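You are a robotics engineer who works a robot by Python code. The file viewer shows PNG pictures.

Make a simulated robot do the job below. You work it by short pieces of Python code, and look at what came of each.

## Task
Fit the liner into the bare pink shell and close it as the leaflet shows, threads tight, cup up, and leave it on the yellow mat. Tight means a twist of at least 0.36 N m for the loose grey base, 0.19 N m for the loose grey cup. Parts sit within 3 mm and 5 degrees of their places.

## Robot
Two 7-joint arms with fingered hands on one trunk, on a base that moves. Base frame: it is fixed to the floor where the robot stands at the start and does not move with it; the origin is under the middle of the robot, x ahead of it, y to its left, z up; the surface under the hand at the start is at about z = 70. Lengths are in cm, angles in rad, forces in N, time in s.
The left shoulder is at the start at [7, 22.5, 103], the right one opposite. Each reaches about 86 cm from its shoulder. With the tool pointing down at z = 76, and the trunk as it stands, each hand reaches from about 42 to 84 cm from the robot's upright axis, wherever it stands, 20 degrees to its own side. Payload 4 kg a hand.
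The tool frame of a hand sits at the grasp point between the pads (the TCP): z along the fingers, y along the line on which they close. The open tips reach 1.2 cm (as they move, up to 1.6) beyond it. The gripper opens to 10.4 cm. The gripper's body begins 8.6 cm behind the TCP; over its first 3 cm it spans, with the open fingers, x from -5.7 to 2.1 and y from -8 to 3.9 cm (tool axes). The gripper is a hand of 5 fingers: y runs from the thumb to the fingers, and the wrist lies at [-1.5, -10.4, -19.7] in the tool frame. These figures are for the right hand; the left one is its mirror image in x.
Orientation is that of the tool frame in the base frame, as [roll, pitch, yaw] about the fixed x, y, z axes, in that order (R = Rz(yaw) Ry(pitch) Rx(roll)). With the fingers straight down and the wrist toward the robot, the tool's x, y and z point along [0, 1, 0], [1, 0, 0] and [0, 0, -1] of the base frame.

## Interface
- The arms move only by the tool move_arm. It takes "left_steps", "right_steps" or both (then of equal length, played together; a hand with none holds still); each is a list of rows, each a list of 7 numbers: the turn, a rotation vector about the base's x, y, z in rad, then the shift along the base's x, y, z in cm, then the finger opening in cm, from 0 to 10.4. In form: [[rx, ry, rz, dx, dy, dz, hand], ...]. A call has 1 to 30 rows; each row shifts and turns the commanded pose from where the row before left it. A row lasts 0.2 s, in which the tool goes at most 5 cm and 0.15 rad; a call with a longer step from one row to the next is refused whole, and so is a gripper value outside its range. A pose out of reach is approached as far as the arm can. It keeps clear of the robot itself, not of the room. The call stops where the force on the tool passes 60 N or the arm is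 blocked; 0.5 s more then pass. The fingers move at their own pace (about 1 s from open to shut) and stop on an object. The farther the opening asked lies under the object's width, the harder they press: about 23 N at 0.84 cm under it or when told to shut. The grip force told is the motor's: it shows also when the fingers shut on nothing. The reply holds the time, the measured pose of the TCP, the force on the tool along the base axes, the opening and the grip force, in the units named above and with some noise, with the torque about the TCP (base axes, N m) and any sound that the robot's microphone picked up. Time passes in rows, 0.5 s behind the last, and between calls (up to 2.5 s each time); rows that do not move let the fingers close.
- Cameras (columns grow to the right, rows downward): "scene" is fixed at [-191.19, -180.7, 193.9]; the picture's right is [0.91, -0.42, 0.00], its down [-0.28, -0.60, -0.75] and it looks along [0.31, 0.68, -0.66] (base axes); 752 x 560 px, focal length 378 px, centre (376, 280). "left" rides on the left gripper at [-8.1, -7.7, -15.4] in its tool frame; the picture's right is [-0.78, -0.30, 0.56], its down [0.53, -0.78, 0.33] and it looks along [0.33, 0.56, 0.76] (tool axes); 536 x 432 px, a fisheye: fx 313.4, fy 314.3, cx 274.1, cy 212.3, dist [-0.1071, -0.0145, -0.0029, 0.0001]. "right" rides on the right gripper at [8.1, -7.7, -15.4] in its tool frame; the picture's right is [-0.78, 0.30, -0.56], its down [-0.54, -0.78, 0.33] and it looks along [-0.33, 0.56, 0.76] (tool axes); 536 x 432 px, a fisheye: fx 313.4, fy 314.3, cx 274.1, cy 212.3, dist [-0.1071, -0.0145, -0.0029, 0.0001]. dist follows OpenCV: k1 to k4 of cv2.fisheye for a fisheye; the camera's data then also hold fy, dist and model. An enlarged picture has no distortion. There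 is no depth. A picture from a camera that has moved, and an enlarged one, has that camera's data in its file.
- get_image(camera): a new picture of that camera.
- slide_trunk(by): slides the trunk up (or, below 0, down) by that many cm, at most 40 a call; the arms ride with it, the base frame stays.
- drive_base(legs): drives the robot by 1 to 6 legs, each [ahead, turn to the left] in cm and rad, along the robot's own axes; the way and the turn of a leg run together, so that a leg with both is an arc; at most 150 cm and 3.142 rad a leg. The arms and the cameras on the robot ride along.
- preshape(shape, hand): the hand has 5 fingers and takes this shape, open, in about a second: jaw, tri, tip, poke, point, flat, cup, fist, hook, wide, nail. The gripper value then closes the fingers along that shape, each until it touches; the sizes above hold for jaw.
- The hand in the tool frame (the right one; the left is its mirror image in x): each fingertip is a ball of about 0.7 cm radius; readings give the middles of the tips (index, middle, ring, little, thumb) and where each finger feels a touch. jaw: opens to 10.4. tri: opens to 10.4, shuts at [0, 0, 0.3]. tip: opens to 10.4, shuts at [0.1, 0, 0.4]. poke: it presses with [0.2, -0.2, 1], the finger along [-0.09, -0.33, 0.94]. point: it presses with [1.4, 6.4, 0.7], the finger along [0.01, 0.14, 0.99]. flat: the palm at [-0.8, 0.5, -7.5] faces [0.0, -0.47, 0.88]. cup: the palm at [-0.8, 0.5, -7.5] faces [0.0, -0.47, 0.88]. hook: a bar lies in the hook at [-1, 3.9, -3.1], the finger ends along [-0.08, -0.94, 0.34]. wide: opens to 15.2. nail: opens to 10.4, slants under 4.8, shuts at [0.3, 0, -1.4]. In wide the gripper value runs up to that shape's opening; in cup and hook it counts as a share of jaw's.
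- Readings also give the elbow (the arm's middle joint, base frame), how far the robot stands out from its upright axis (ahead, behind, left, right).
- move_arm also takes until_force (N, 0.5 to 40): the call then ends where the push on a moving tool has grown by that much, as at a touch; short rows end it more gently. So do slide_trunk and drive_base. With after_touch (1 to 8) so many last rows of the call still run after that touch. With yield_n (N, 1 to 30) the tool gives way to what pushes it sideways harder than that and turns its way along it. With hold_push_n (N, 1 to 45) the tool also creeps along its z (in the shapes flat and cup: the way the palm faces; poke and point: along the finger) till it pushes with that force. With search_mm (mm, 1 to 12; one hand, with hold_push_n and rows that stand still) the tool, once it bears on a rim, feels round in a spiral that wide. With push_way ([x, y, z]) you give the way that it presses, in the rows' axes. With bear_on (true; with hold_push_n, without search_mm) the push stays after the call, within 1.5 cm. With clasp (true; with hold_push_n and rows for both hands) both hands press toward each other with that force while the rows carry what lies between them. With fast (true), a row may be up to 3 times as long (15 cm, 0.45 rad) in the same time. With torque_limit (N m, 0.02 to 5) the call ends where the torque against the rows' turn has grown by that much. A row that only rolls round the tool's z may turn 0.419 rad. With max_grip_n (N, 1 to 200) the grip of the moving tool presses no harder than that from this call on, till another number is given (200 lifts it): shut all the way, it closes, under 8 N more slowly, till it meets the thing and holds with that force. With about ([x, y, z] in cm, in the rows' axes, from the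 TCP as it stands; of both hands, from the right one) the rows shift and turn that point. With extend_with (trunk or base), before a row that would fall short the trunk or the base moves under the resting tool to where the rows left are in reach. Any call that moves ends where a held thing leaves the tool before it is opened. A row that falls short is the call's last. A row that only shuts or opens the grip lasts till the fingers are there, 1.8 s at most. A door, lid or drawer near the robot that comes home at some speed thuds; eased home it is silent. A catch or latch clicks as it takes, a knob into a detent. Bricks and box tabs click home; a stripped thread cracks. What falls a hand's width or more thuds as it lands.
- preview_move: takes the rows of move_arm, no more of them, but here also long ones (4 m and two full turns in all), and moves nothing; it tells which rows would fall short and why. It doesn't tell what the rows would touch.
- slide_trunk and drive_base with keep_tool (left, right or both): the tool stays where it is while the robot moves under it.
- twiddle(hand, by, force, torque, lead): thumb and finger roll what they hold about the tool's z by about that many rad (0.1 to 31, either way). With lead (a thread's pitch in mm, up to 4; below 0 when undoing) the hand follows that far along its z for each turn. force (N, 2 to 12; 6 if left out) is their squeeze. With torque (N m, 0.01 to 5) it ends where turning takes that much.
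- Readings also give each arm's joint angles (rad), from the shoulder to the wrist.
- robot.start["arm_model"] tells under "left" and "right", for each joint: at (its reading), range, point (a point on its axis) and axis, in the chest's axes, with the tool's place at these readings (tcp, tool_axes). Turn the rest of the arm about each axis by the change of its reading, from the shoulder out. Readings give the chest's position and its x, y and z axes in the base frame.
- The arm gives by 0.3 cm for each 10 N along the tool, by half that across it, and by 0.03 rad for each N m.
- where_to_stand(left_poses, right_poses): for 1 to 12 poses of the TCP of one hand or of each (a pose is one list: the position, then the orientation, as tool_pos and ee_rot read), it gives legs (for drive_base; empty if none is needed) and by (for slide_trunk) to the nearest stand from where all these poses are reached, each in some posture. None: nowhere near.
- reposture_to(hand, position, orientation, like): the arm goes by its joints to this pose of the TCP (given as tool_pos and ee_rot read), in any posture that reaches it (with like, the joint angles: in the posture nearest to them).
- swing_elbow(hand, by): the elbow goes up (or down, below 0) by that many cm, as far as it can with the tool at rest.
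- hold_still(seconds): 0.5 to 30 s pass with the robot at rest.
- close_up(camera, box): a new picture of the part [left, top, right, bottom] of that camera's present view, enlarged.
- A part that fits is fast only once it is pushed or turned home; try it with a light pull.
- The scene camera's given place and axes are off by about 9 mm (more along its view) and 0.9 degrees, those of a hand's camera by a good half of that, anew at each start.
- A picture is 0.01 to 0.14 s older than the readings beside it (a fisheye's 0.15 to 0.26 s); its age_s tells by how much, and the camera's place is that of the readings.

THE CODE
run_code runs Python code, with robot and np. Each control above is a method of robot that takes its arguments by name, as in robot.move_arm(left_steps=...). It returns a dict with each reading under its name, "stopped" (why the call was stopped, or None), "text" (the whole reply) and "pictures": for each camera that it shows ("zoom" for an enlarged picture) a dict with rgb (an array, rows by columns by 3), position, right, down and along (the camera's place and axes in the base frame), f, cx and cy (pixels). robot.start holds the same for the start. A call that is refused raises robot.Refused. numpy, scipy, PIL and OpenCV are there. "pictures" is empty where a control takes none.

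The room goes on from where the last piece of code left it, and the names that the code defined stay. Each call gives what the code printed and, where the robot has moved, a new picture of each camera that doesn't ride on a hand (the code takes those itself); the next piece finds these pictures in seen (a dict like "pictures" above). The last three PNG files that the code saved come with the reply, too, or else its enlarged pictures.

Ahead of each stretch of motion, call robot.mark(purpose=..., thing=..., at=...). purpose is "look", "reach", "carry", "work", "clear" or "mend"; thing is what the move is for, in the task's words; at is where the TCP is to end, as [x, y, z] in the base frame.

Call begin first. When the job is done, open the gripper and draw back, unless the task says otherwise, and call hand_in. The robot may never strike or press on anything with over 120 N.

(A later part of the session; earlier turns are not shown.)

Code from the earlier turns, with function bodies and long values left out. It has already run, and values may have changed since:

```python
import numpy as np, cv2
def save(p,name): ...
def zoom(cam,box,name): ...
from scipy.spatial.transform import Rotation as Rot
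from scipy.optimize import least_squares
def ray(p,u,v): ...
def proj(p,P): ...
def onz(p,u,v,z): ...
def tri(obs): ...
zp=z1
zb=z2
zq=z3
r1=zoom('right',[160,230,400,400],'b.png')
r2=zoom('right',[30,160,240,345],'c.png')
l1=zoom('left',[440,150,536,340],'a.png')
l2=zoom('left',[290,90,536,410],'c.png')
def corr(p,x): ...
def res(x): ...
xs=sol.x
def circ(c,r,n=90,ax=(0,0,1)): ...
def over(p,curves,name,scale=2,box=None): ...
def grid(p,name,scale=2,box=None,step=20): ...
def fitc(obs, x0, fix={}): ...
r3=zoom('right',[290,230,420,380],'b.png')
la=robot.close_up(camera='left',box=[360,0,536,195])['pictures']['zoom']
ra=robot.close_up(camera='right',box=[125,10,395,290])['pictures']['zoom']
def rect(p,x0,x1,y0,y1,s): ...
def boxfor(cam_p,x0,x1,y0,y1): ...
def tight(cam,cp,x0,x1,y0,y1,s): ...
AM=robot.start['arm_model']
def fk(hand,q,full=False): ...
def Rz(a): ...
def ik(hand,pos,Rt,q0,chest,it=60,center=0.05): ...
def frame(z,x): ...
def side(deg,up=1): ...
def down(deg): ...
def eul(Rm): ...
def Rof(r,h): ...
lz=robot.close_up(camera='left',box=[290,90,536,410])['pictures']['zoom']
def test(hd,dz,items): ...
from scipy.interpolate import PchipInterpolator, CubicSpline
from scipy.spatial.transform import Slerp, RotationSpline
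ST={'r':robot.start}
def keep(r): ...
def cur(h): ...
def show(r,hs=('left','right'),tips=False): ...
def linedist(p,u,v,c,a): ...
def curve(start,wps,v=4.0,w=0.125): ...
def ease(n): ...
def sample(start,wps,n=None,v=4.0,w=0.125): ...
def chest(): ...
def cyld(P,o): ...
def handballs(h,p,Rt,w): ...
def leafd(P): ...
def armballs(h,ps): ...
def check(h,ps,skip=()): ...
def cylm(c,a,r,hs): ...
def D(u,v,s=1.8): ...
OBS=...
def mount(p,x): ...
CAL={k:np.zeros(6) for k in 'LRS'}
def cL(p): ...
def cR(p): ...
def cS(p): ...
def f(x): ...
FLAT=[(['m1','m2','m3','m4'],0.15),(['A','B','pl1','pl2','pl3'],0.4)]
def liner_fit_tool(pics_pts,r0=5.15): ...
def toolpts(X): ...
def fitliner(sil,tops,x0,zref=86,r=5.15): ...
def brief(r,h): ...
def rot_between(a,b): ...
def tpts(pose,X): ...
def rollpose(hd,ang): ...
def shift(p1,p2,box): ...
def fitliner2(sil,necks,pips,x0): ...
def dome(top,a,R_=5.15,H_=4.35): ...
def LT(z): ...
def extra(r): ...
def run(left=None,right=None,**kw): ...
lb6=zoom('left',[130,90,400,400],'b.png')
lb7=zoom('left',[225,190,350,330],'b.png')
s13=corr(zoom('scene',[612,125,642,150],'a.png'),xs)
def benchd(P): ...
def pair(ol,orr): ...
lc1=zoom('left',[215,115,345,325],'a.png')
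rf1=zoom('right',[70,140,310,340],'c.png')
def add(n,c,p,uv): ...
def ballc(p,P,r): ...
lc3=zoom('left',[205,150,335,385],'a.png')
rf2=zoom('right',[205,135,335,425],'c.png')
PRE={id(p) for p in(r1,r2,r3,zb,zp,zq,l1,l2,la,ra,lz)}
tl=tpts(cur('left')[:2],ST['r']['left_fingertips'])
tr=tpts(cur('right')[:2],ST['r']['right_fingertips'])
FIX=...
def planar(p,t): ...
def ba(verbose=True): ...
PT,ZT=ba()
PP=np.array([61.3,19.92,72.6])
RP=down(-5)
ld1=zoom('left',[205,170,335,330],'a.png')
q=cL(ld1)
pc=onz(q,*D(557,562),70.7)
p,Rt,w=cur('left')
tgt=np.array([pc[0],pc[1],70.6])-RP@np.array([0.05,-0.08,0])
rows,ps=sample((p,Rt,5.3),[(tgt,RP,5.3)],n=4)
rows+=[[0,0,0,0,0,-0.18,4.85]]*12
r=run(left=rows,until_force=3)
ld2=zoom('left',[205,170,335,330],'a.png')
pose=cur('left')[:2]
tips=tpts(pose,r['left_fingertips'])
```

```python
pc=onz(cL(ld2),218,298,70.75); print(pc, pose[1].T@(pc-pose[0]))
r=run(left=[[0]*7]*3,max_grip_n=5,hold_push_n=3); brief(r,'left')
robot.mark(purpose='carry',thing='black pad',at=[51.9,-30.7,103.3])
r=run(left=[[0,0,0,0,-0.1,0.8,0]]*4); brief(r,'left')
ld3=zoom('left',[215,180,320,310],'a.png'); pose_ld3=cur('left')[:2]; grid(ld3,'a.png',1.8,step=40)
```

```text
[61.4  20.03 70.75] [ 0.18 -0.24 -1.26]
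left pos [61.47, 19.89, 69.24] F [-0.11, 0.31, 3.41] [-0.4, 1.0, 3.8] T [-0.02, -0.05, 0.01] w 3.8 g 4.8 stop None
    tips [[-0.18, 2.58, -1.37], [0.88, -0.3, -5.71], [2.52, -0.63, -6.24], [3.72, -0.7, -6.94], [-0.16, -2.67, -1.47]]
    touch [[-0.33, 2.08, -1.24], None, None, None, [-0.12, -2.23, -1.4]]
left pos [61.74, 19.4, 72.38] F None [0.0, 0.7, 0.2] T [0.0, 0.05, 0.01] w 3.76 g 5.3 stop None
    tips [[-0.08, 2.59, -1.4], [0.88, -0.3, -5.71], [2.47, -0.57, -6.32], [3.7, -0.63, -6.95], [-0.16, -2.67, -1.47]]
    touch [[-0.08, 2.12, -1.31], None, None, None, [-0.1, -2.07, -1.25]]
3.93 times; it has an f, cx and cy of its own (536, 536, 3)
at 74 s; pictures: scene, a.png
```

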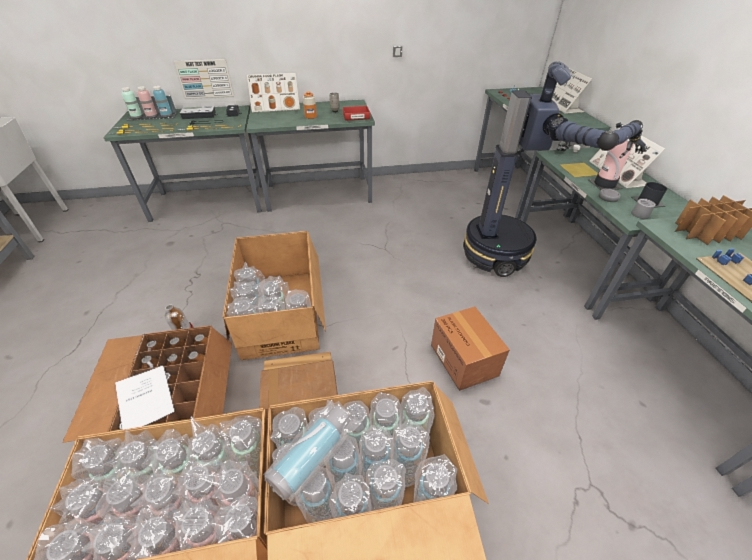

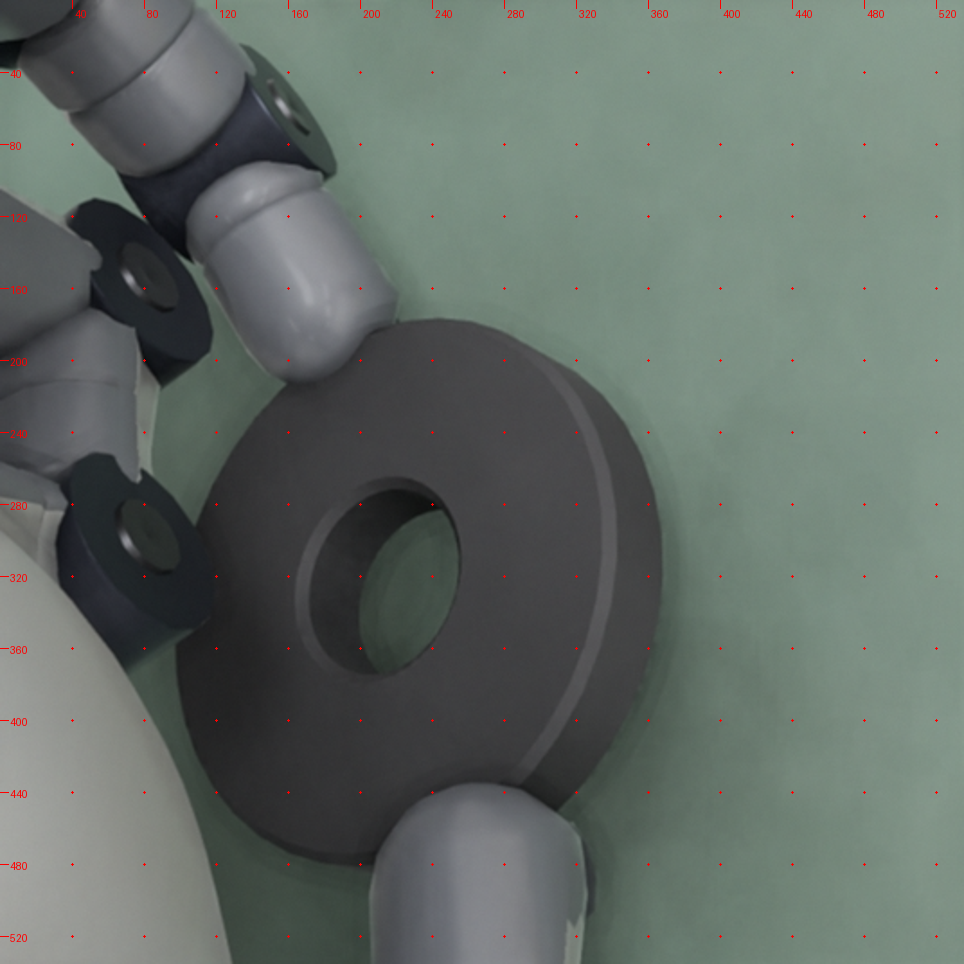

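```python
print(ST['r']['time'],ST['r']['left_tool_pos'],ST['r']['left_width'])
q=cL(ld3)
outer=[(540,362),(590,450),(603,540),(585,660),(520,770),(350,856),(260,825),(195,735),(178,640),(230,462),(285,387),(440,320)]
hole=[(295,600),(312,535),(350,490),(400,477),(442,497),(462,560),(440,635),(385,680),(325,665)]
def fitdisc(q,sets,x0,pose):
    def f(x):
        c=tpts(pose,x[:3]); n=pose[1]@np.array([x[3],x[4],1]); n/=np.linalg.norm(n); o=[]
        for pts,r,dz in sets:
            for u,v in pts:
                oo,d=ray(q,*D(u,v)); cc=c+n*dz; P=oo+d*((cc-oo)@n)/(d@n); o.append(np.linalg.norm(P-cc)-r)
        return o
    s=least_squares(f,x0); print(np.round(s.x,3).tolist(),np.abs(s.fun).max()); return s.x
for ro in (2.08,2.14): xp=fitdisc(q,[(outer,ro,0),(hole,0.8,0)],[0,0,-1.5,0,0],pose_ld3)
over(q,[circ(tpts(pose_ld3,xp[:3]),2.14,ax=pose_ld3[1]@[xp[3],xp[4],1]),circ(tpts(pose_ld3,xp[:3]+0.7*np.array([xp[3],xp[4],1])),2.2,ax=pose_ld3[1]@[xp[3],xp[4],1]),circ(tpts(pose_ld3,xp[:3]+0.7*np.array([xp[3],xp[4],1])),0.7,ax=pose_ld3[1]@[xp[3],xp[4],1])],'a.png',1.8)
pb,e=tri([(cL(lb7),*D(303,520)),(cS(s13),*D(478,328,1.3))]); print('pip base',pb,e)
print(onz(cL(lb7),*D(303,520),103.8),onz(cL(lb7),*D(257,502),104.75))
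print(fitc([(cL(lb6),*D(u,v)) for u,v in[(381,462),(410,395),(510,315),(570,304),(640,322),(700,385),(728,470),(722,570),(680,660),(610,720),(540,735),(480,724)]],[52,-31,102,5.7],{2:102.35})[0])
```

```text
74.3 [61.74, 19.4, 72.38] 3.76
[-0.232, -0.39, -1.675, -0.015, -0.023] 0.039107255341276126
[-0.024, -0.193, -1.335, -0.016, -0.023] 0.0607982225112178
pip base [ 51.69 -30.5  103.65] [0.23, 0.23]
[ 51.8  -30.64 103.8 ] [ 51.62 -30.64 104.75]
[ 51.75 -30.5  102.35   5.62]
at 74 s; pictures: a.png
```

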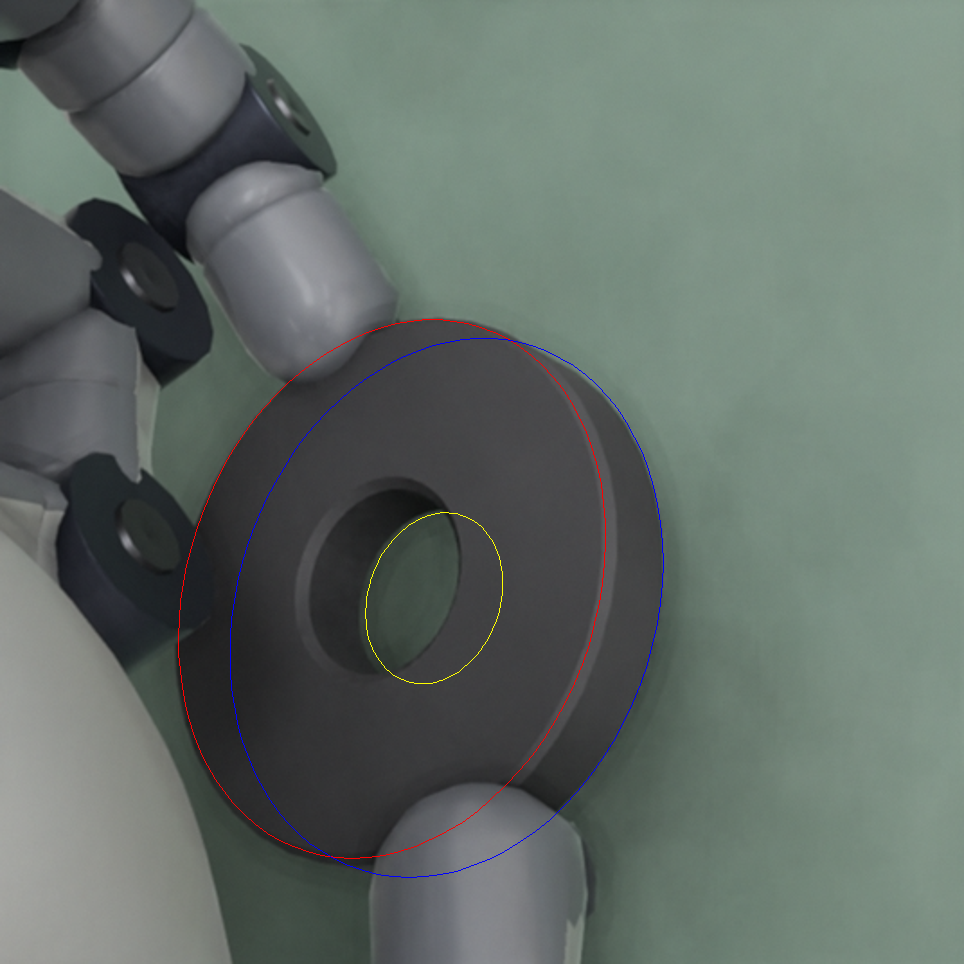

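```python
SH=np.array([51.8,-30.6]); RPP=down(-50); POFF=np.array([-0.05,-0.15,0])
PT1=np.array([*SH,105.2])-RPP@POFF
p,Rt,w=cur('left')
rows,ps=sample((p,Rt,0),[([60,14,85],down(-10),0),([56,-6,103],down(-30),0),([52.6,-25,107.5],down(-47),0),(PT1,RPP,0)],v=4.0)
check('left',ps)
robot.mark(purpose='carry',thing='black pad',at=[51.8,-30.6,103.05])
r=run(left=rows); brief(r,'left')
ld4=zoom('left',[215,180,340,320],'a.png'); pose_ld4=cur('left')[:2]; grid(ld4,'a.png',1.8,step=40)
rg1=zoom('right',[170,0,270,50],'b.png'); grid(rg1,'b.png',1.8,step=40)
s14=corr(zoom('scene',[612,122,642,147],'c.png'),xs)
```

```text
left 17 rows; clear {'shell': (0.5, 17, 0), 'lbench': (2.9, 0, 9), 'table': (1.5, 0, 3)} maxerr [0. 0.] q end [ 1.67  0.12 -1.35  1.35  1.19 -1.34  0.75] elb [ 46.     8.34 117.1 ]
left pos [51.67, -30.83, 105.35] F None [1.0, 0.4, -0.2] T [0.01, 0.04, 0.04] w 3.72 g 5.1 stop None
    tips [[-0.23, 2.53, -1.42], [0.88, -0.3, -5.71], [2.47, -0.57, -6.32], [3.7, -0.63, -6.95], [-0.11, -2.81, -1.37]]
    touch [[-0.02, 2.08, -1.22], None, None, None, [-0.13, -2.15, -1.31]]
3.60 times; it has an f, cx and cy of its own (536, 536, 3)
3.76 times; it has an f, cx and cy of its own (536, 536, 3)
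16.00 times; it has an f, cx and cy of its own (560, 752, 3)
at 78 s; pictures: scene, a.png, b.png, c.png
```

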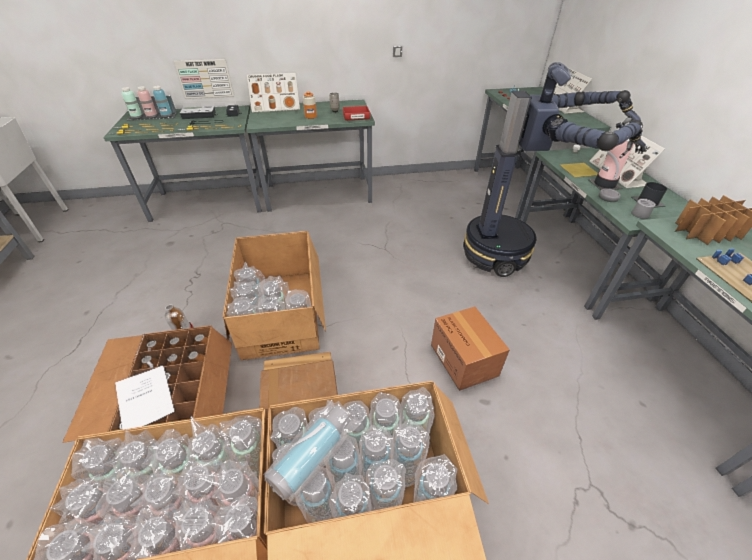

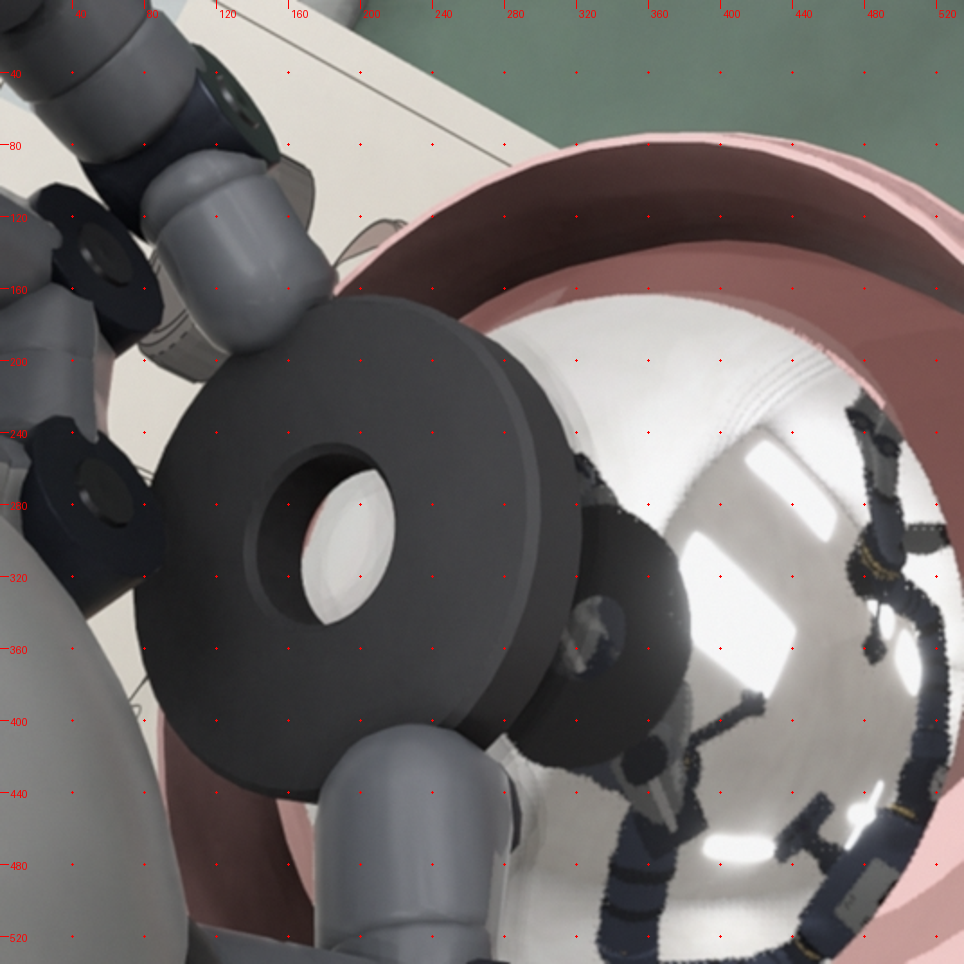

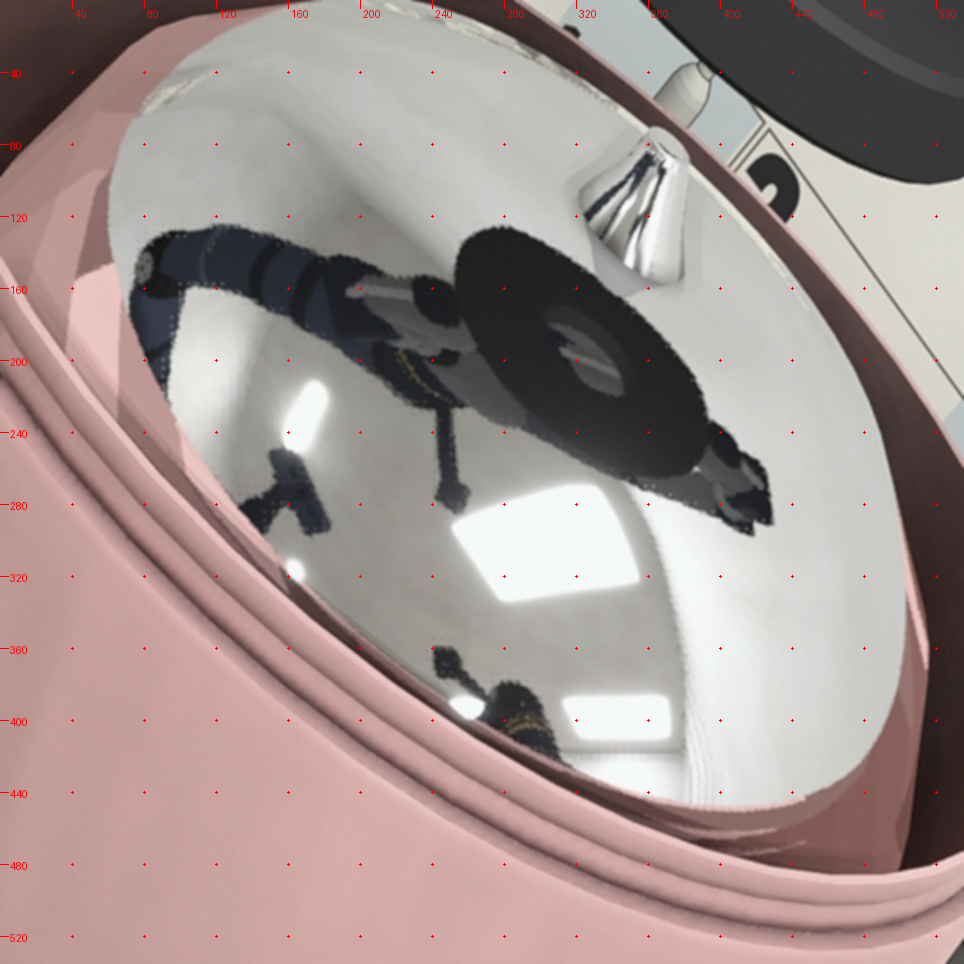

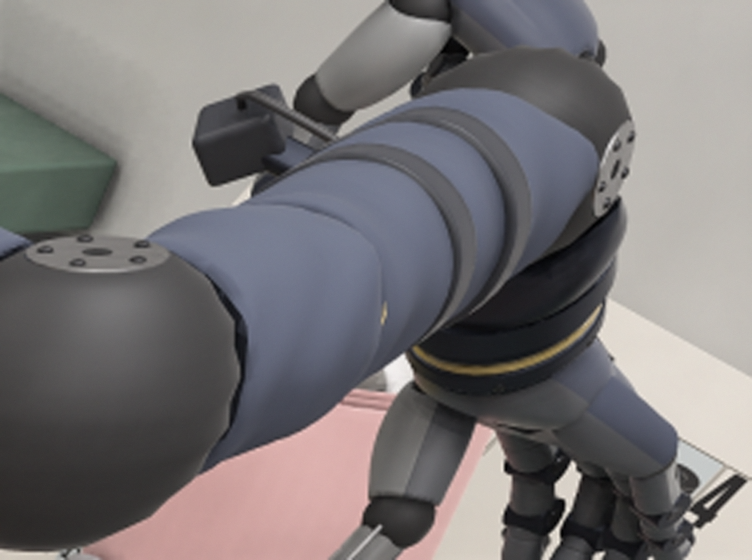

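```python
rg2=zoom('right',[190,0,330,4],'b.png'); grid(rg2,'b.png',1.8,step=40)
pipb,e=tri([(cL(lb7),*D(303,520)),(cR(rg1),*D(632,232))]); print('pip base',pipb,e)
pipt,e=tri([(cL(lb7),*D(257,502)),(cR(rg1),*D(668,146))]); print('pip top',pipt,e)
print(fitc([(cL(ld4),*D(u,v)) for u,v in[(345,285),(420,214),(520,165),(660,137),(760,146),(880,196),(955,255),(160,720),(172,830)]],[52,-31,102,5.7],{2:102.35}))
print(onz(cL(ld4),*D(320,536),pose_ld4[0][2]+1.4))
```

```text
2.83 times; it has an f, cx and cy of its own (536, 536, 3)
pip base [ 51.94 -30.61 103.53] [0.08, 0.08]
pip top [ 51.9  -30.63 104.31] [0.09, 0.09]
(array([ 51.64, -30.76, 102.35,   5.49]), array([-0.06,  0.04,  0.  ,  0.  ,  0.01, -0.  , -0.01,  0.04, -0.02]))
[ 51.55 -30.9  106.75]
at 78 s; pictures: b.png
```

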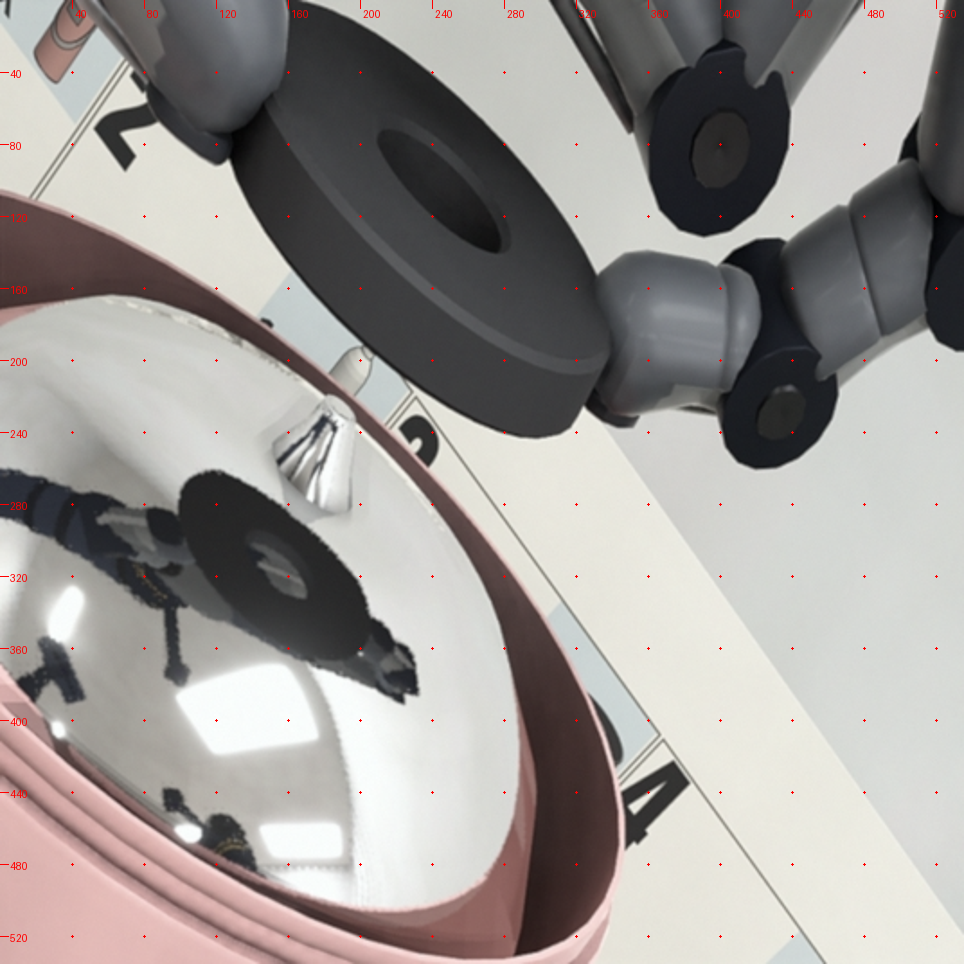

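```python
hc,e=tri([(cL(ld4),*D(320,536)),(cR(rg2),*D(443,188))]); print('hole top',hc,e)
pb2,e=tri([(cL(lb7),*D(303,520)),(cR(rg2),*D(313,476))]); print('pip base',pb2,e)
dxy=(pb2-hc)[:2]; print(dxy)
assert np.linalg.norm(dxy)<0.7
dz=hc[2]-0.72-pb2[2]; print(dz)
r=run(left=[[0,0,0,dxy[0]/2,dxy[1]/2,-0.45,0]]*2+[[0,0,0,0,0,-0.45,0]]*2); brief(r,'left')
ld5=zoom('left',[215,180,340,320],'a.png'); grid(ld5,'a.png',1.8,step=40)
rg3=zoom('right',[190,0,330,4],'b.png'); grid(rg3,'b.png',1.8,step=40)
```

```text
hole top [ 51.46 -30.85 106.81] [0.05, 0.05]
pip base [ 51.96 -30.61 103.51] [0.08, 0.08]
[0.5  0.24]
2.5837678150452206
left pos [52.27, -30.4, 103.28] F None [-0.4, 0.3, 0.1] T [-0.03, 0.0, -0.01] w 3.72 g 5.0 stop None
    tips [[-0.23, 2.53, -1.42], [0.88, -0.3, -5.71], [2.47, -0.57, -6.32], [3.7, -0.63, -6.95], [-0.11, -2.81, -1.37]]
    touch [[-0.04, 2.09, -1.19], None, None, None, [-0.06, -2.11, -1.33]]
3.60 times; it has an f, cx and cy of its own (536, 536, 3)
2.83 times; it has an f, cx and cy of its own (536, 536, 3)
at 79 s; pictures: scene, a.png, b.png
```

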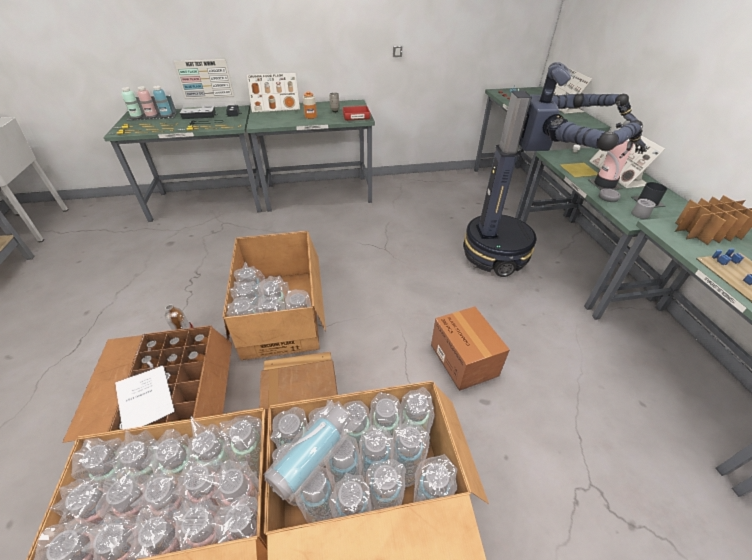

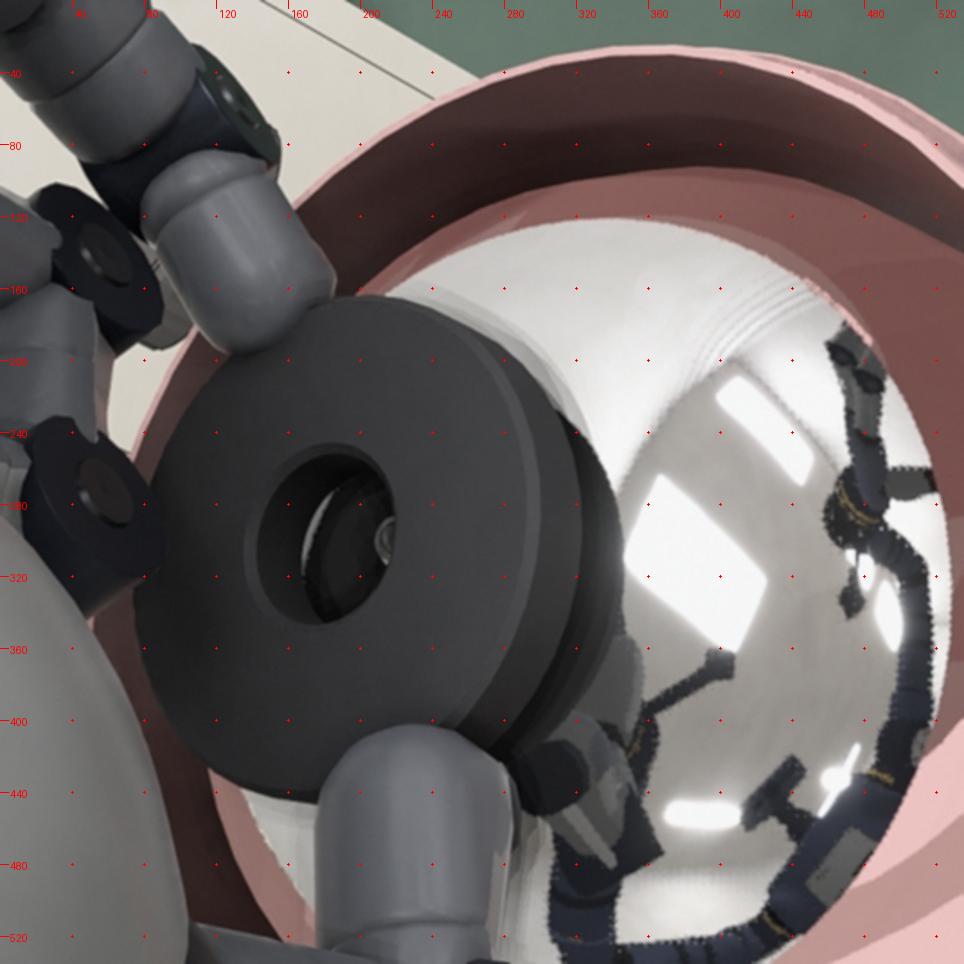

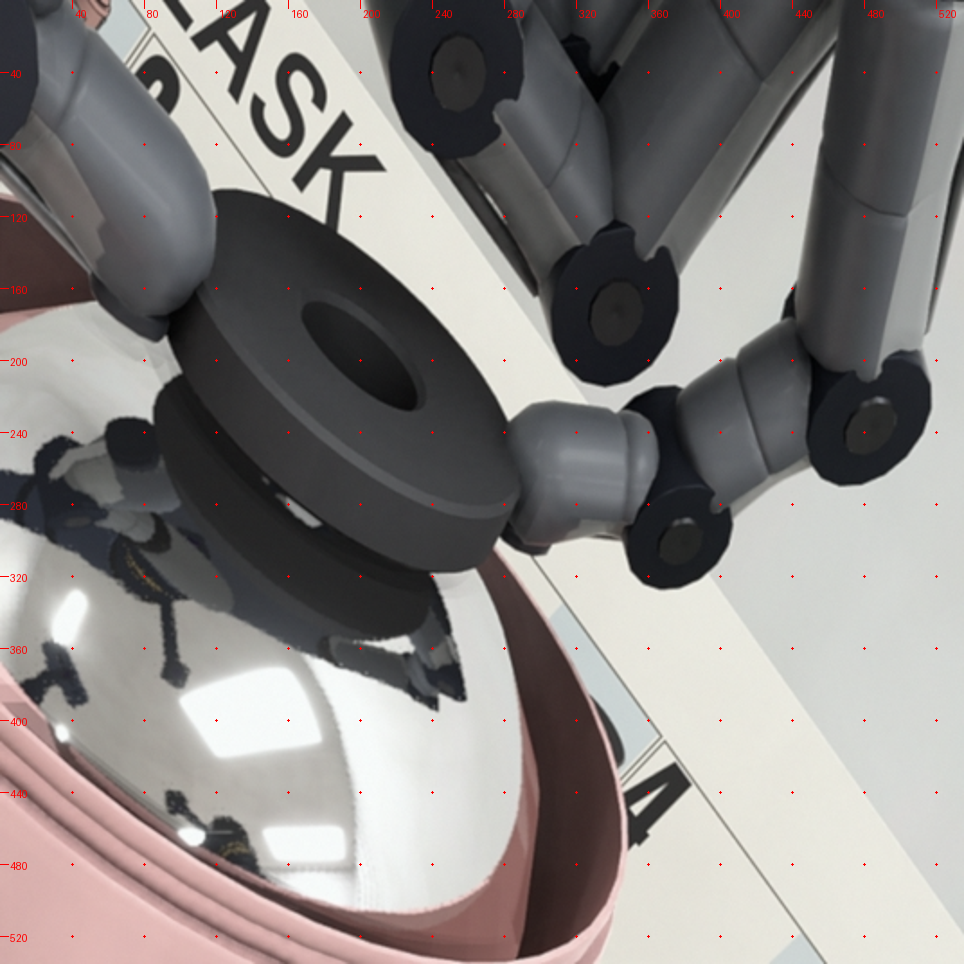

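```python
hc,e=tri([(cL(ld5),*D(320,536)),(cR(rg3),*D(364,353))]); print('hole top',hc,e)
pt2,e=tri([(cL(ld5),*D(397,541)),(cR(rg3),*D(340,409))]); print('pip top',pt2,e)
dxy=(pt2-hc)[:2]; print(dxy); dxy=np.clip(dxy,-0.25,0.25)
r=run(left=[[0,0,0,dxy[0],dxy[1],-0.12,0]]+[[0,0,0,0,0,-0.12,0]]*8,until_force=2); brief(r,'left')
ld6=zoom('left',[215,180,340,320],'a.png')
rg4=zoom('right',[190,0,330,4],'b.png')
```

```text
hole top [ 52.02 -30.52 104.82] [0.01, 0.01]
pip top [ 51.54 -30.67 104.4 ] [0.02, 0.02]
[-0.48 -0.15]
  >> stopped in row 6 (left hand): the force on the tool changed by as much as was asked; the commanded pose now lies on the row's line, as far along as the tool got
left pos [51.91, -30.57, 103.0] F None [0.1, -0.6, 1.4] T [0.04, 0.01, -0.01] w 3.74 g 5.4 stop stopped in row 6 (left hand): the force on the tool changed by as much as was asked; the commanded pose now lies on the row's line, as far along as the tool got
    tips [[-0.23, 2.53, -1.42], [0.88, -0.3, -5.71], [2.47, -0.57, -6.32], [3.7, -0.63, -6.95], [-0.13, -2.8, -1.48]]
    touch [[-0.01, 2.11, -1.17], None, None, None, [-0.11, -2.18, -1.52]]
3.60 times; it has an f, cx and cy of its own (536, 536, 3)
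2.83 times; it has an f, cx and cy of its own (536, 536, 3)
at 81 s; pictures: scene, a.png, b.png
```

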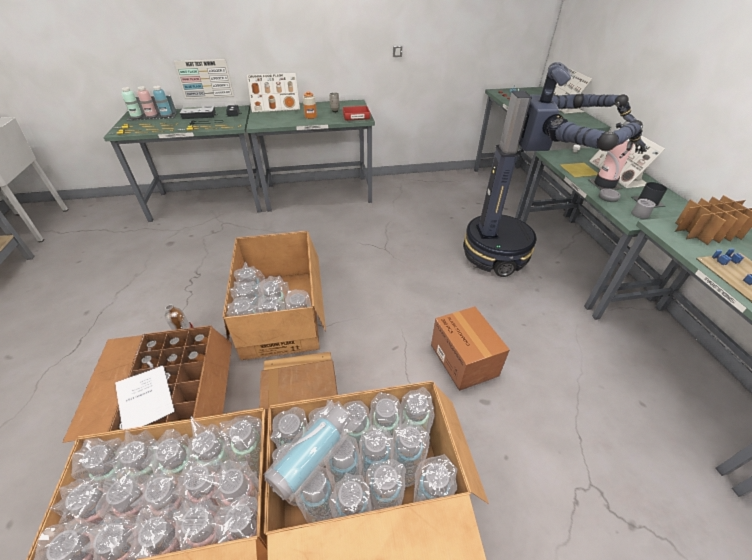

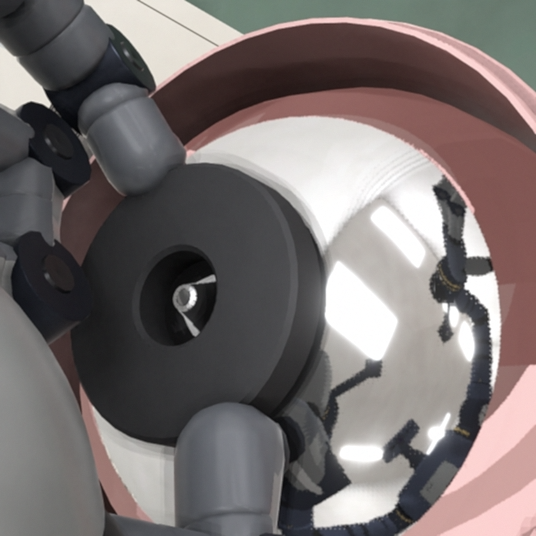

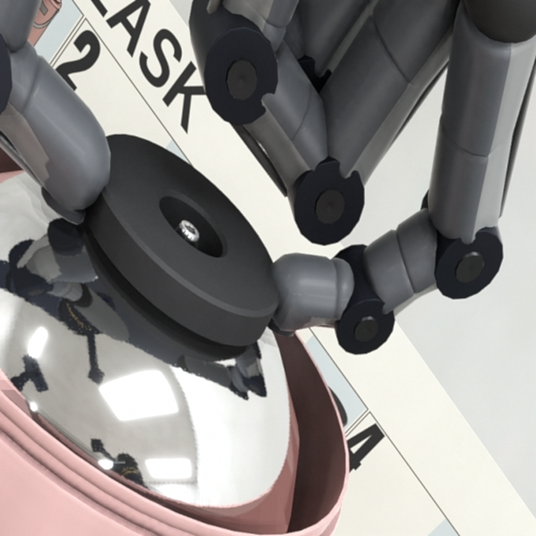

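```python
import time
def rod(a,t):
    x,y,z=a; c,s=np.cos(t),np.sin(t); C=1-c
    return np.array([[c+x*x*C,x*y*C-z*s,x*z*C+y*s],[y*x*C+z*s,c+y*y*C,y*z*C-x*s],[z*x*C-y*s,z*y*C+x*s,c+z*z*C]])
AMn={h:dict(p=np.array(m['point']),a=np.array(m['axis'])/np.linalg.norm(m['axis'],axis=1)[:,None],at=np.array(m['at']),tcp=np.array(m['tcp']),ax=np.array(m['tool_axes']).T,rg=np.array(m['range'])) for h,m in AM.items()}
def fk(hand,q,full=False):
    m=AMn[hand]; Rm=np.eye(3); t=np.zeros(3); P=np.zeros((7,3));A=np.zeros((7,3))
    for i in range(7):
        p=Rm@m['p'][i]+t; a=Rm@m['a'][i]; P[i]=p;A[i]=a
        Ri=rod(a,q[i]-m['at'][i]); Rm=Ri@Rm; t=Ri@(t-p)+p
    return (Rm@m['tcp']+t,Rm@m['ax'],P,A) if full else (Rm@m['tcp']+t,Rm@m['ax'])
def logR(Rm):
    v=np.array([Rm[2,1]-Rm[1,2],Rm[0,2]-Rm[2,0],Rm[1,0]-Rm[0,1]])/2; s=np.linalg.norm(v); c=(np.trace(Rm)-1)/2
    return v*(np.arctan2(s,c)/s) if s>1e-9 else v
def ik(hand,pos,Rt,q0,chest,it=60,center=0.05):
    cp,cR_=chest; pos=cR_.T@(np.array(pos,float)-cp); Rt=cR_.T@Rt
    rg=AMn[hand]['rg']; q=np.array(q0,float); mid=rg.mean(1); w=(rg[:,1]-rg[:,0])/2
    for k in range(it):
        t,Rm,P,A=fk(hand,q,True)
        e=np.r_[(pos-t)/30,logR(Rt@Rm.T)]
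        J=np.vstack([np.cross(A,t-P).T/30,A.T]); Jp=J.T@np.linalg.inv(J@J.T+1e-3*np.eye(6))
        dq=Jp@e
        if k<it-2: dq=dq+(np.eye(7)-Jp@J)@(-center*((q-mid)/w)**5*3)
        n=np.abs(dq).max()
        if n>0.3: dq*=0.3/n
        q=np.clip(q+dq,rg[:,0],rg[:,1])
    t,Rm,P,A=fk(hand,q,True)
    return q,(np.linalg.norm(pos-t),np.linalg.norm(logR(Rt@Rm.T))),cR_@P[3]+cp,cR_@P[5]+cp
def track(h,poses,q,ch,it=5,center=0.08):
    out=[];rg=AMn[h]['rg']
    for p,Rt in poses:
        q,e,el,wr=ik(h,p,Rt,q,ch,it=it,center=center); out.append((q,e,el,wr,np.minimum(q-rg[:,0],rg[:,1]-q)))
    return out
def interp(a,b,n):
    sl=Slerp([0,1],Rot.from_matrix([a[1],b[1]])); return [(np.array(a[0])+(np.array(b[0])-a[0])*s,sl(s).as_matrix()) for s in np.linspace(0,1,n+1)[1:]]
MAT=np.mean([PT[k][:2] for k in('m1','m2','m3','m4')],0); print(MAT)
# handle pivots / apex
for nm,(p_,uv,rr) in dict(pivR=(cR(rf1),D(541,258),6.6),lab=(cR(rf1),D(330,150),6.1),band1=(cR(rf1),D(400,10),6.5),band2=(cR(rf1),D(520,140),6.5)).items():
    o,d=ray(p_,*uv); a_=d[:2]@d[:2]; b_=(o[:2]-SH)@d[:2]; c_=(o[:2]-SH)@(o[:2]-SH)-rr**2; t=(-b_-np.sqrt(max(b_*b_-a_*c_,0)))/a_; P=o+d*t
    print(nm,P,np.degrees(np.arctan2(P[1]-SH[1],P[0]-SH[0])))
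def grasp(h,zh,thumbup,z,zc=1.7,c=None):
    up=(1 if h=='right' else -1)*(1 if thumbup else -1); Rt=side(zh,up); c=SH if c is None else c
    return np.array([*c,z])-Rt@np.array([0,-0.25,zc]),Rt
def flippath(phi,sgn,yaw,zg,end,mid=(45,-19,103),n=14):
    # rigid motions of the flask about its grasp centre; phi: heading of the flip axis
    c0=np.array([*SH,zg]); ax=np.array([np.cos(np.radians(phi)),np.sin(np.radians(phi)),0]); zend=70.2+104.9-zg
    fp=PchipInterpolator([0,.5,1],np.array([c0+[0,0,9],mid,[*end,zend+9]])); T=[(c0+[0,0,3*i],np.eye(3)) for i in range(4)]
    for s in np.linspace(0,1,n+1)[1:]: T.append((fp(s),Rz(np.radians(yaw)*s)@rod(ax,sgn*np.pi*s)))
    T+=[(np.array([*end,zend+6-3*i]),T[-1][1]) for i in range(3)]
    return c0,T
def evalflip(upL,upR,zL,zR,phi,sgn,yaw,ch,zg=91.5,verbose=False):
    c0,T=flippath(phi,sgn,yaw,zg,MAT); res={}
    for h,up,zh in(('left',upL,zL),('right',upR,zR)):
        g=grasp(h,zh,up,zg); start=(np.array([*SH,104.]),down(-50 if h=='left' else 20))
        q=np.array(ST['r'][h+'_joint angles'])
        pre=track(h,[start]*2+interp(start,g,10)+[g]*2,q,ch)
        o=track(h,[(c+Rm@(g[0]-c0),Rm@g[1]) for c,Rm in T],pre[-1][0],ch)
        res[h]=(round(max(x[1][0]+30*x[1][1] for x in o),1),round(float(min(x[4].min() for x in o)),2),int(np.argmin(np.min([x[4] for x in o],0)))+1)
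        if verbose:
            for x in o[::2]: print(h[0],x[0],x[2].round(0),x[3].round(0),'%.1f'%(x[1][0]+30*x[1][1]))
    return res
ch=chest(); t0=time.time()
for nm,a in {
 'both up d0':(1,1,-118,62,62,-1,15),'both up d15':(1,1,-133,77,62,-1,15),
 'both down d0':(0,0,-118,62,62,1,15),'both down d-15':(0,0,-103,47,62,1,15),'both down d-30':(0,0,-88,32,62,1,15),
 'Lup Rdown +':(1,0,-148,32,69,1,15),'Lup Rdown -':(1,0,-148,32,69,-1,15),
 'Ldown Rup +':(0,1,-81,99,62,1,15),'Ldown Rup -':(0,1,-81,99,62,-1,15)}.items():
    print(nm,evalflip(*a,ch),evalflip(*a,(ch[0]-[0,0,12],ch[1])))
print(time.time()-t0)
```

```text
[52.68 -7.  ]
pivR [ 49.03 -36.59  79.95] -114.7882186146663
lab [ 45.9  -29.03  82.56] 165.1165601148573
band1 [ 45.31 -30.34  92.48] 177.72028768440214
band2 [ 46.44 -34.27  89.54] -145.5751543425209
both up d0 {'left': (np.float64(10.0), 0.0, 6), 'right': (np.float64(16.0), 0.0, 6)} {'left': (np.float64(0.0), 0.3, 6), 'right': (np.float64(0.0), 0.23, 6)}
both up d15 {'left': (np.float64(3.1), 0.0, 7), 'right': (np.float64(7.6), 0.0, 7)} {'left': (np.float64(0.0), 0.21, 6), 'right': (np.float64(0.0), 0.12, 7)}
both down d0 {'left': (np.float64(6.0), 0.0, 4), 'right': (np.float64(16.0), 0.0, 6)} {'left': (np.float64(9.5), 0.0, 6), 'right': (np.float64(3.1), 0.0, 6)}
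both down d-15 {'left': (np.float64(0.0), 0.33, 6), 'right': (np.float64(0.7), 0.0, 7)} {'left': (np.float64(0.0), 0.11, 7), 'right': (np.float64(0.0), 0.23, 6)}
both down d-30 {'left': (np.float64(0.0), 0.58, 7), 'right': (np.float64(0.0), 0.12, 7)} {'left': (np.float64(0.0), 0.39, 7), 'right': (np.float64(0.0), 0.4, 7)}
Lup Rdown + {'left': (np.float64(0.8), 0.0, 7), 'right': (np.float64(1.0), 0.02, 4)} {'left': (np.float64(6.1), 0.0, 5), 'right': (np.float64(0.0), 0.38, 2)}
Lup Rdown - {'left': (np.float64(0.0), 0.05, 7), 'right': (np.float64(103.9), 0.0, 7)} {'left': (np.float64(0.0), 0.38, 4), 'right': (np.float64(99.1), 0.0, 7)}
Ldown Rup + {'left': (np.float64(0.0), 0.5, 7), 'right': (np.float64(2.6), 0.0, 7)} {'left': (np.float64(0.0), 0.33, 7), 'right': (np.float64(6.8), 0.0, 5)}
Ldown Rup - {'left': (np.float64(6.4), 0.0, 7), 'right': (np.float64(0.7), 0.0, 7)} {'left': (np.float64(0.0), 0.1, 7), 'right': (np.float64(0.0), 0.33, 7)}
1.8538308143615723
at 81 s; pictures: none, as the robot has not moved
```

```python
def flippath(phi,sgn,yaw,zg,end,mid=(45,-19,103),n=14,zfin=101.5):
    c0=np.array([*SH,zg]); ax=np.array([np.cos(np.radians(phi)),np.sin(np.radians(phi)),0])
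    fp=PchipInterpolator([0,.5,1],np.array([c0+[0,0,9],mid,[*end,zfin]])); T=[(c0+[0,0,3*i],np.eye(3)) for i in range(4)]
    for s in np.linspace(0,1,n+1)[1:]: T.append((fp(s),Rz(np.radians(yaw)*s)@rod(ax,sgn*np.pi*s)))
    return c0,T
for phi in (50,58,66,74):
    for yaw in (0,10,20,30):
        print(phi,yaw,evalflip(1,1,phi-180,phi,phi,-1,yaw,ch,zg=86.5))
evalflip(1,1,58-180,58,58,-1,20,ch,zg=86.5,verbose=True)
```

```text
50 0 {'left': (np.float64(33.4), 0.0, 6), 'right': (np.float64(0.0), 0.54, 4)}
50 10 {'left': (np.float64(13.7), 0.0, 6), 'right': (np.float64(0.0), 0.57, 4)}
50 20 {'left': (np.float64(4.8), 0.0, 6), 'right': (np.float64(0.0), 0.49, 6)}
50 30 {'left': (np.float64(0.0), 0.03, 6), 'right': (np.float64(0.0), 0.17, 6)}
58 0 {'left': (np.float64(16.6), 0.0, 6), 'right': (np.float64(0.0), 0.32, 7)}
58 10 {'left': (np.float64(6.3), 0.0, 6), 'right': (np.float64(0.0), 0.21, 7)}
58 20 {'left': (np.float64(0.0), 0.0, 6), 'right': (np.float64(0.0), 0.04, 6)}
58 30 {'left': (np.float64(0.0), 0.14, 6), 'right': (np.float64(9.9), 0.0, 6)}
66 0 {'left': (np.float64(8.0), 0.0, 6), 'right': (np.float64(0.0), 0.23, 7)}
66 10 {'left': (np.float64(1.2), 0.0, 6), 'right': (np.float64(0.0), 0.08, 6)}
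66 20 {'left': (np.float64(0.0), 0.12, 6), 'right': (np.float64(12.2), 0.0, 6)}
66 30 {'left': (np.float64(0.0), 0.26, 6), 'right': (np.float64(17.1), 0.0, 6)}
74 0 {'left': (np.float64(0.0), 0.22, 6), 'right': (np.float64(0.0), 0.12, 6)}
74 10 {'left': (np.float64(0.0), 0.44, 6), 'right': (np.float64(6.4), 0.0, 6)}
74 20 {'left': (np.float64(0.0), 0.67, 4), 'right': (np.float64(17.2), 0.0, 4)}
74 30 {'left': (np.float64(0.0), 0.63, 4), 'right': (np.float64(22.6), 0.0, 4)}
l [ 0.53  0.14 -0.54  1.21  1.89 -0.67  0.07] [33. 15. 86.] [55. -7. 85.] 0.0
l [ 0.58  0.2  -0.59  1.37  1.76 -0.61  0.34] [35. 16. 87.] [55. -7. 91.] 0.0
l [ 0.52  0.2  -0.52  1.53  1.77 -0.59  0.18] [33. 17. 86.] [53. -6. 93.] 0.0
l [ 0.37  0.09 -0.31  1.62  1.94 -0.75 -0.42] [28. 15. 83.] [51. -3. 93.] 0.0
l [ 0.34 -0.   -0.15  1.63  2.08 -1.02 -0.9 ] [26. 13. 83.] [52. -2. 92.] 0.0
l [ 0.38 -0.01 -0.06  1.57  2.18 -1.31 -1.29] [28. 13. 83.] [54.  0. 93.] 0.0
l [ 0.47  0.04 -0.01  1.49  2.24 -1.58 -1.64] [31. 14. 85.] [58.  3. 94.] 0.0
l [ 0.58  0.15 -0.01  1.4   2.26 -1.8  -2.01] [35. 16. 87.] [62.  6. 98.] 0.0
l [ 0.69  0.3  -0.07  1.32  2.23 -1.96 -2.43] [38. 19. 90.] [ 66.  10. 101.] 0.0
r [ 0.23  0.48 -0.35  1.57  1.96 -0.44  0.15] [  1. -40.  85.] [ 32. -43.  85.] 0.0
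r [ 0.31  0.62 -0.44  1.72  1.77 -0.33  0.51] [  1. -44.  88.] [ 32. -43.  91.] 0.0
r [ 0.26  0.56 -0.32  1.82  1.83 -0.39  0.26] [  1. -43.  86.] [ 31. -43.  93.] 0.0
r [ 0.19  0.25 -0.07  1.82  1.99 -0.72 -0.38] [  3. -34.  82.] [ 31. -41.  93.] 0.0
r [ 0.25  0.07  0.02  1.74  2.09 -1.05 -0.84] [  7. -30.  82.] [ 34. -41.  92.] 0.0
r [ 0.37 -0.01  0.01  1.59  2.17 -1.34 -1.26] [ 11. -28.  83.] [ 38. -39.  93.] 0.0
r [ 0.52 -0.03 -0.08  1.4   2.21 -1.59 -1.67] [ 16. -29.  86.] [ 44. -38.  94.] 0.0
r [ 0.72 -0.03 -0.22  1.18  2.2  -1.79 -2.12] [ 20. -31.  90.] [ 50. -35.  98.] 0.0
r [ 0.95 -0.06 -0.4   0.91  2.12 -1.93 -2.64] [ 25. -31.  95.] [ 56. -32. 101.] 0.0
at 81 s; pictures: none, as the robot has not moved
```

```python
robot.mark(purpose='clear',thing='black pad',at=[52.3,-29,107.5])
r=run(left=[[0]*6+[4.8],[0,0,0,0,0,0.6,4.8],[0,0,0,0.1,0.4,1.6,4.8],[0,0,0,0.3,1.2,2.2,4.8]],max_grip_n=200); brief(r,'left')
ld7=zoom('left',[250,190,390,340],'a.png'); grid(ld7,'a.png',1.8,step=40)
rg5=zoom('right',[165,0,290,30],'b.png'); grid(rg5,'b.png',1.8,step=40)
```

```text
left pos [52.41, -28.67, 107.29] F None [0.1, 0.1, 0.2] T [-0.01, 0.03, 0.0] w 4.85 g 0.0 stop None
    tips [[-0.11, 3.04, -1.39], [0.93, -0.23, -4.75], [2.52, -0.67, -5.66], [3.61, -0.73, -6.2], [-0.07, -3.16, -1.42]]
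    touch None
3.11 times; it has an f, cx and cy of its own (536, 536, 3)
3.04 times; it has an f, cx and cy of its own (536, 536, 3)
at 83 s; pictures: scene, a.png, b.png
```

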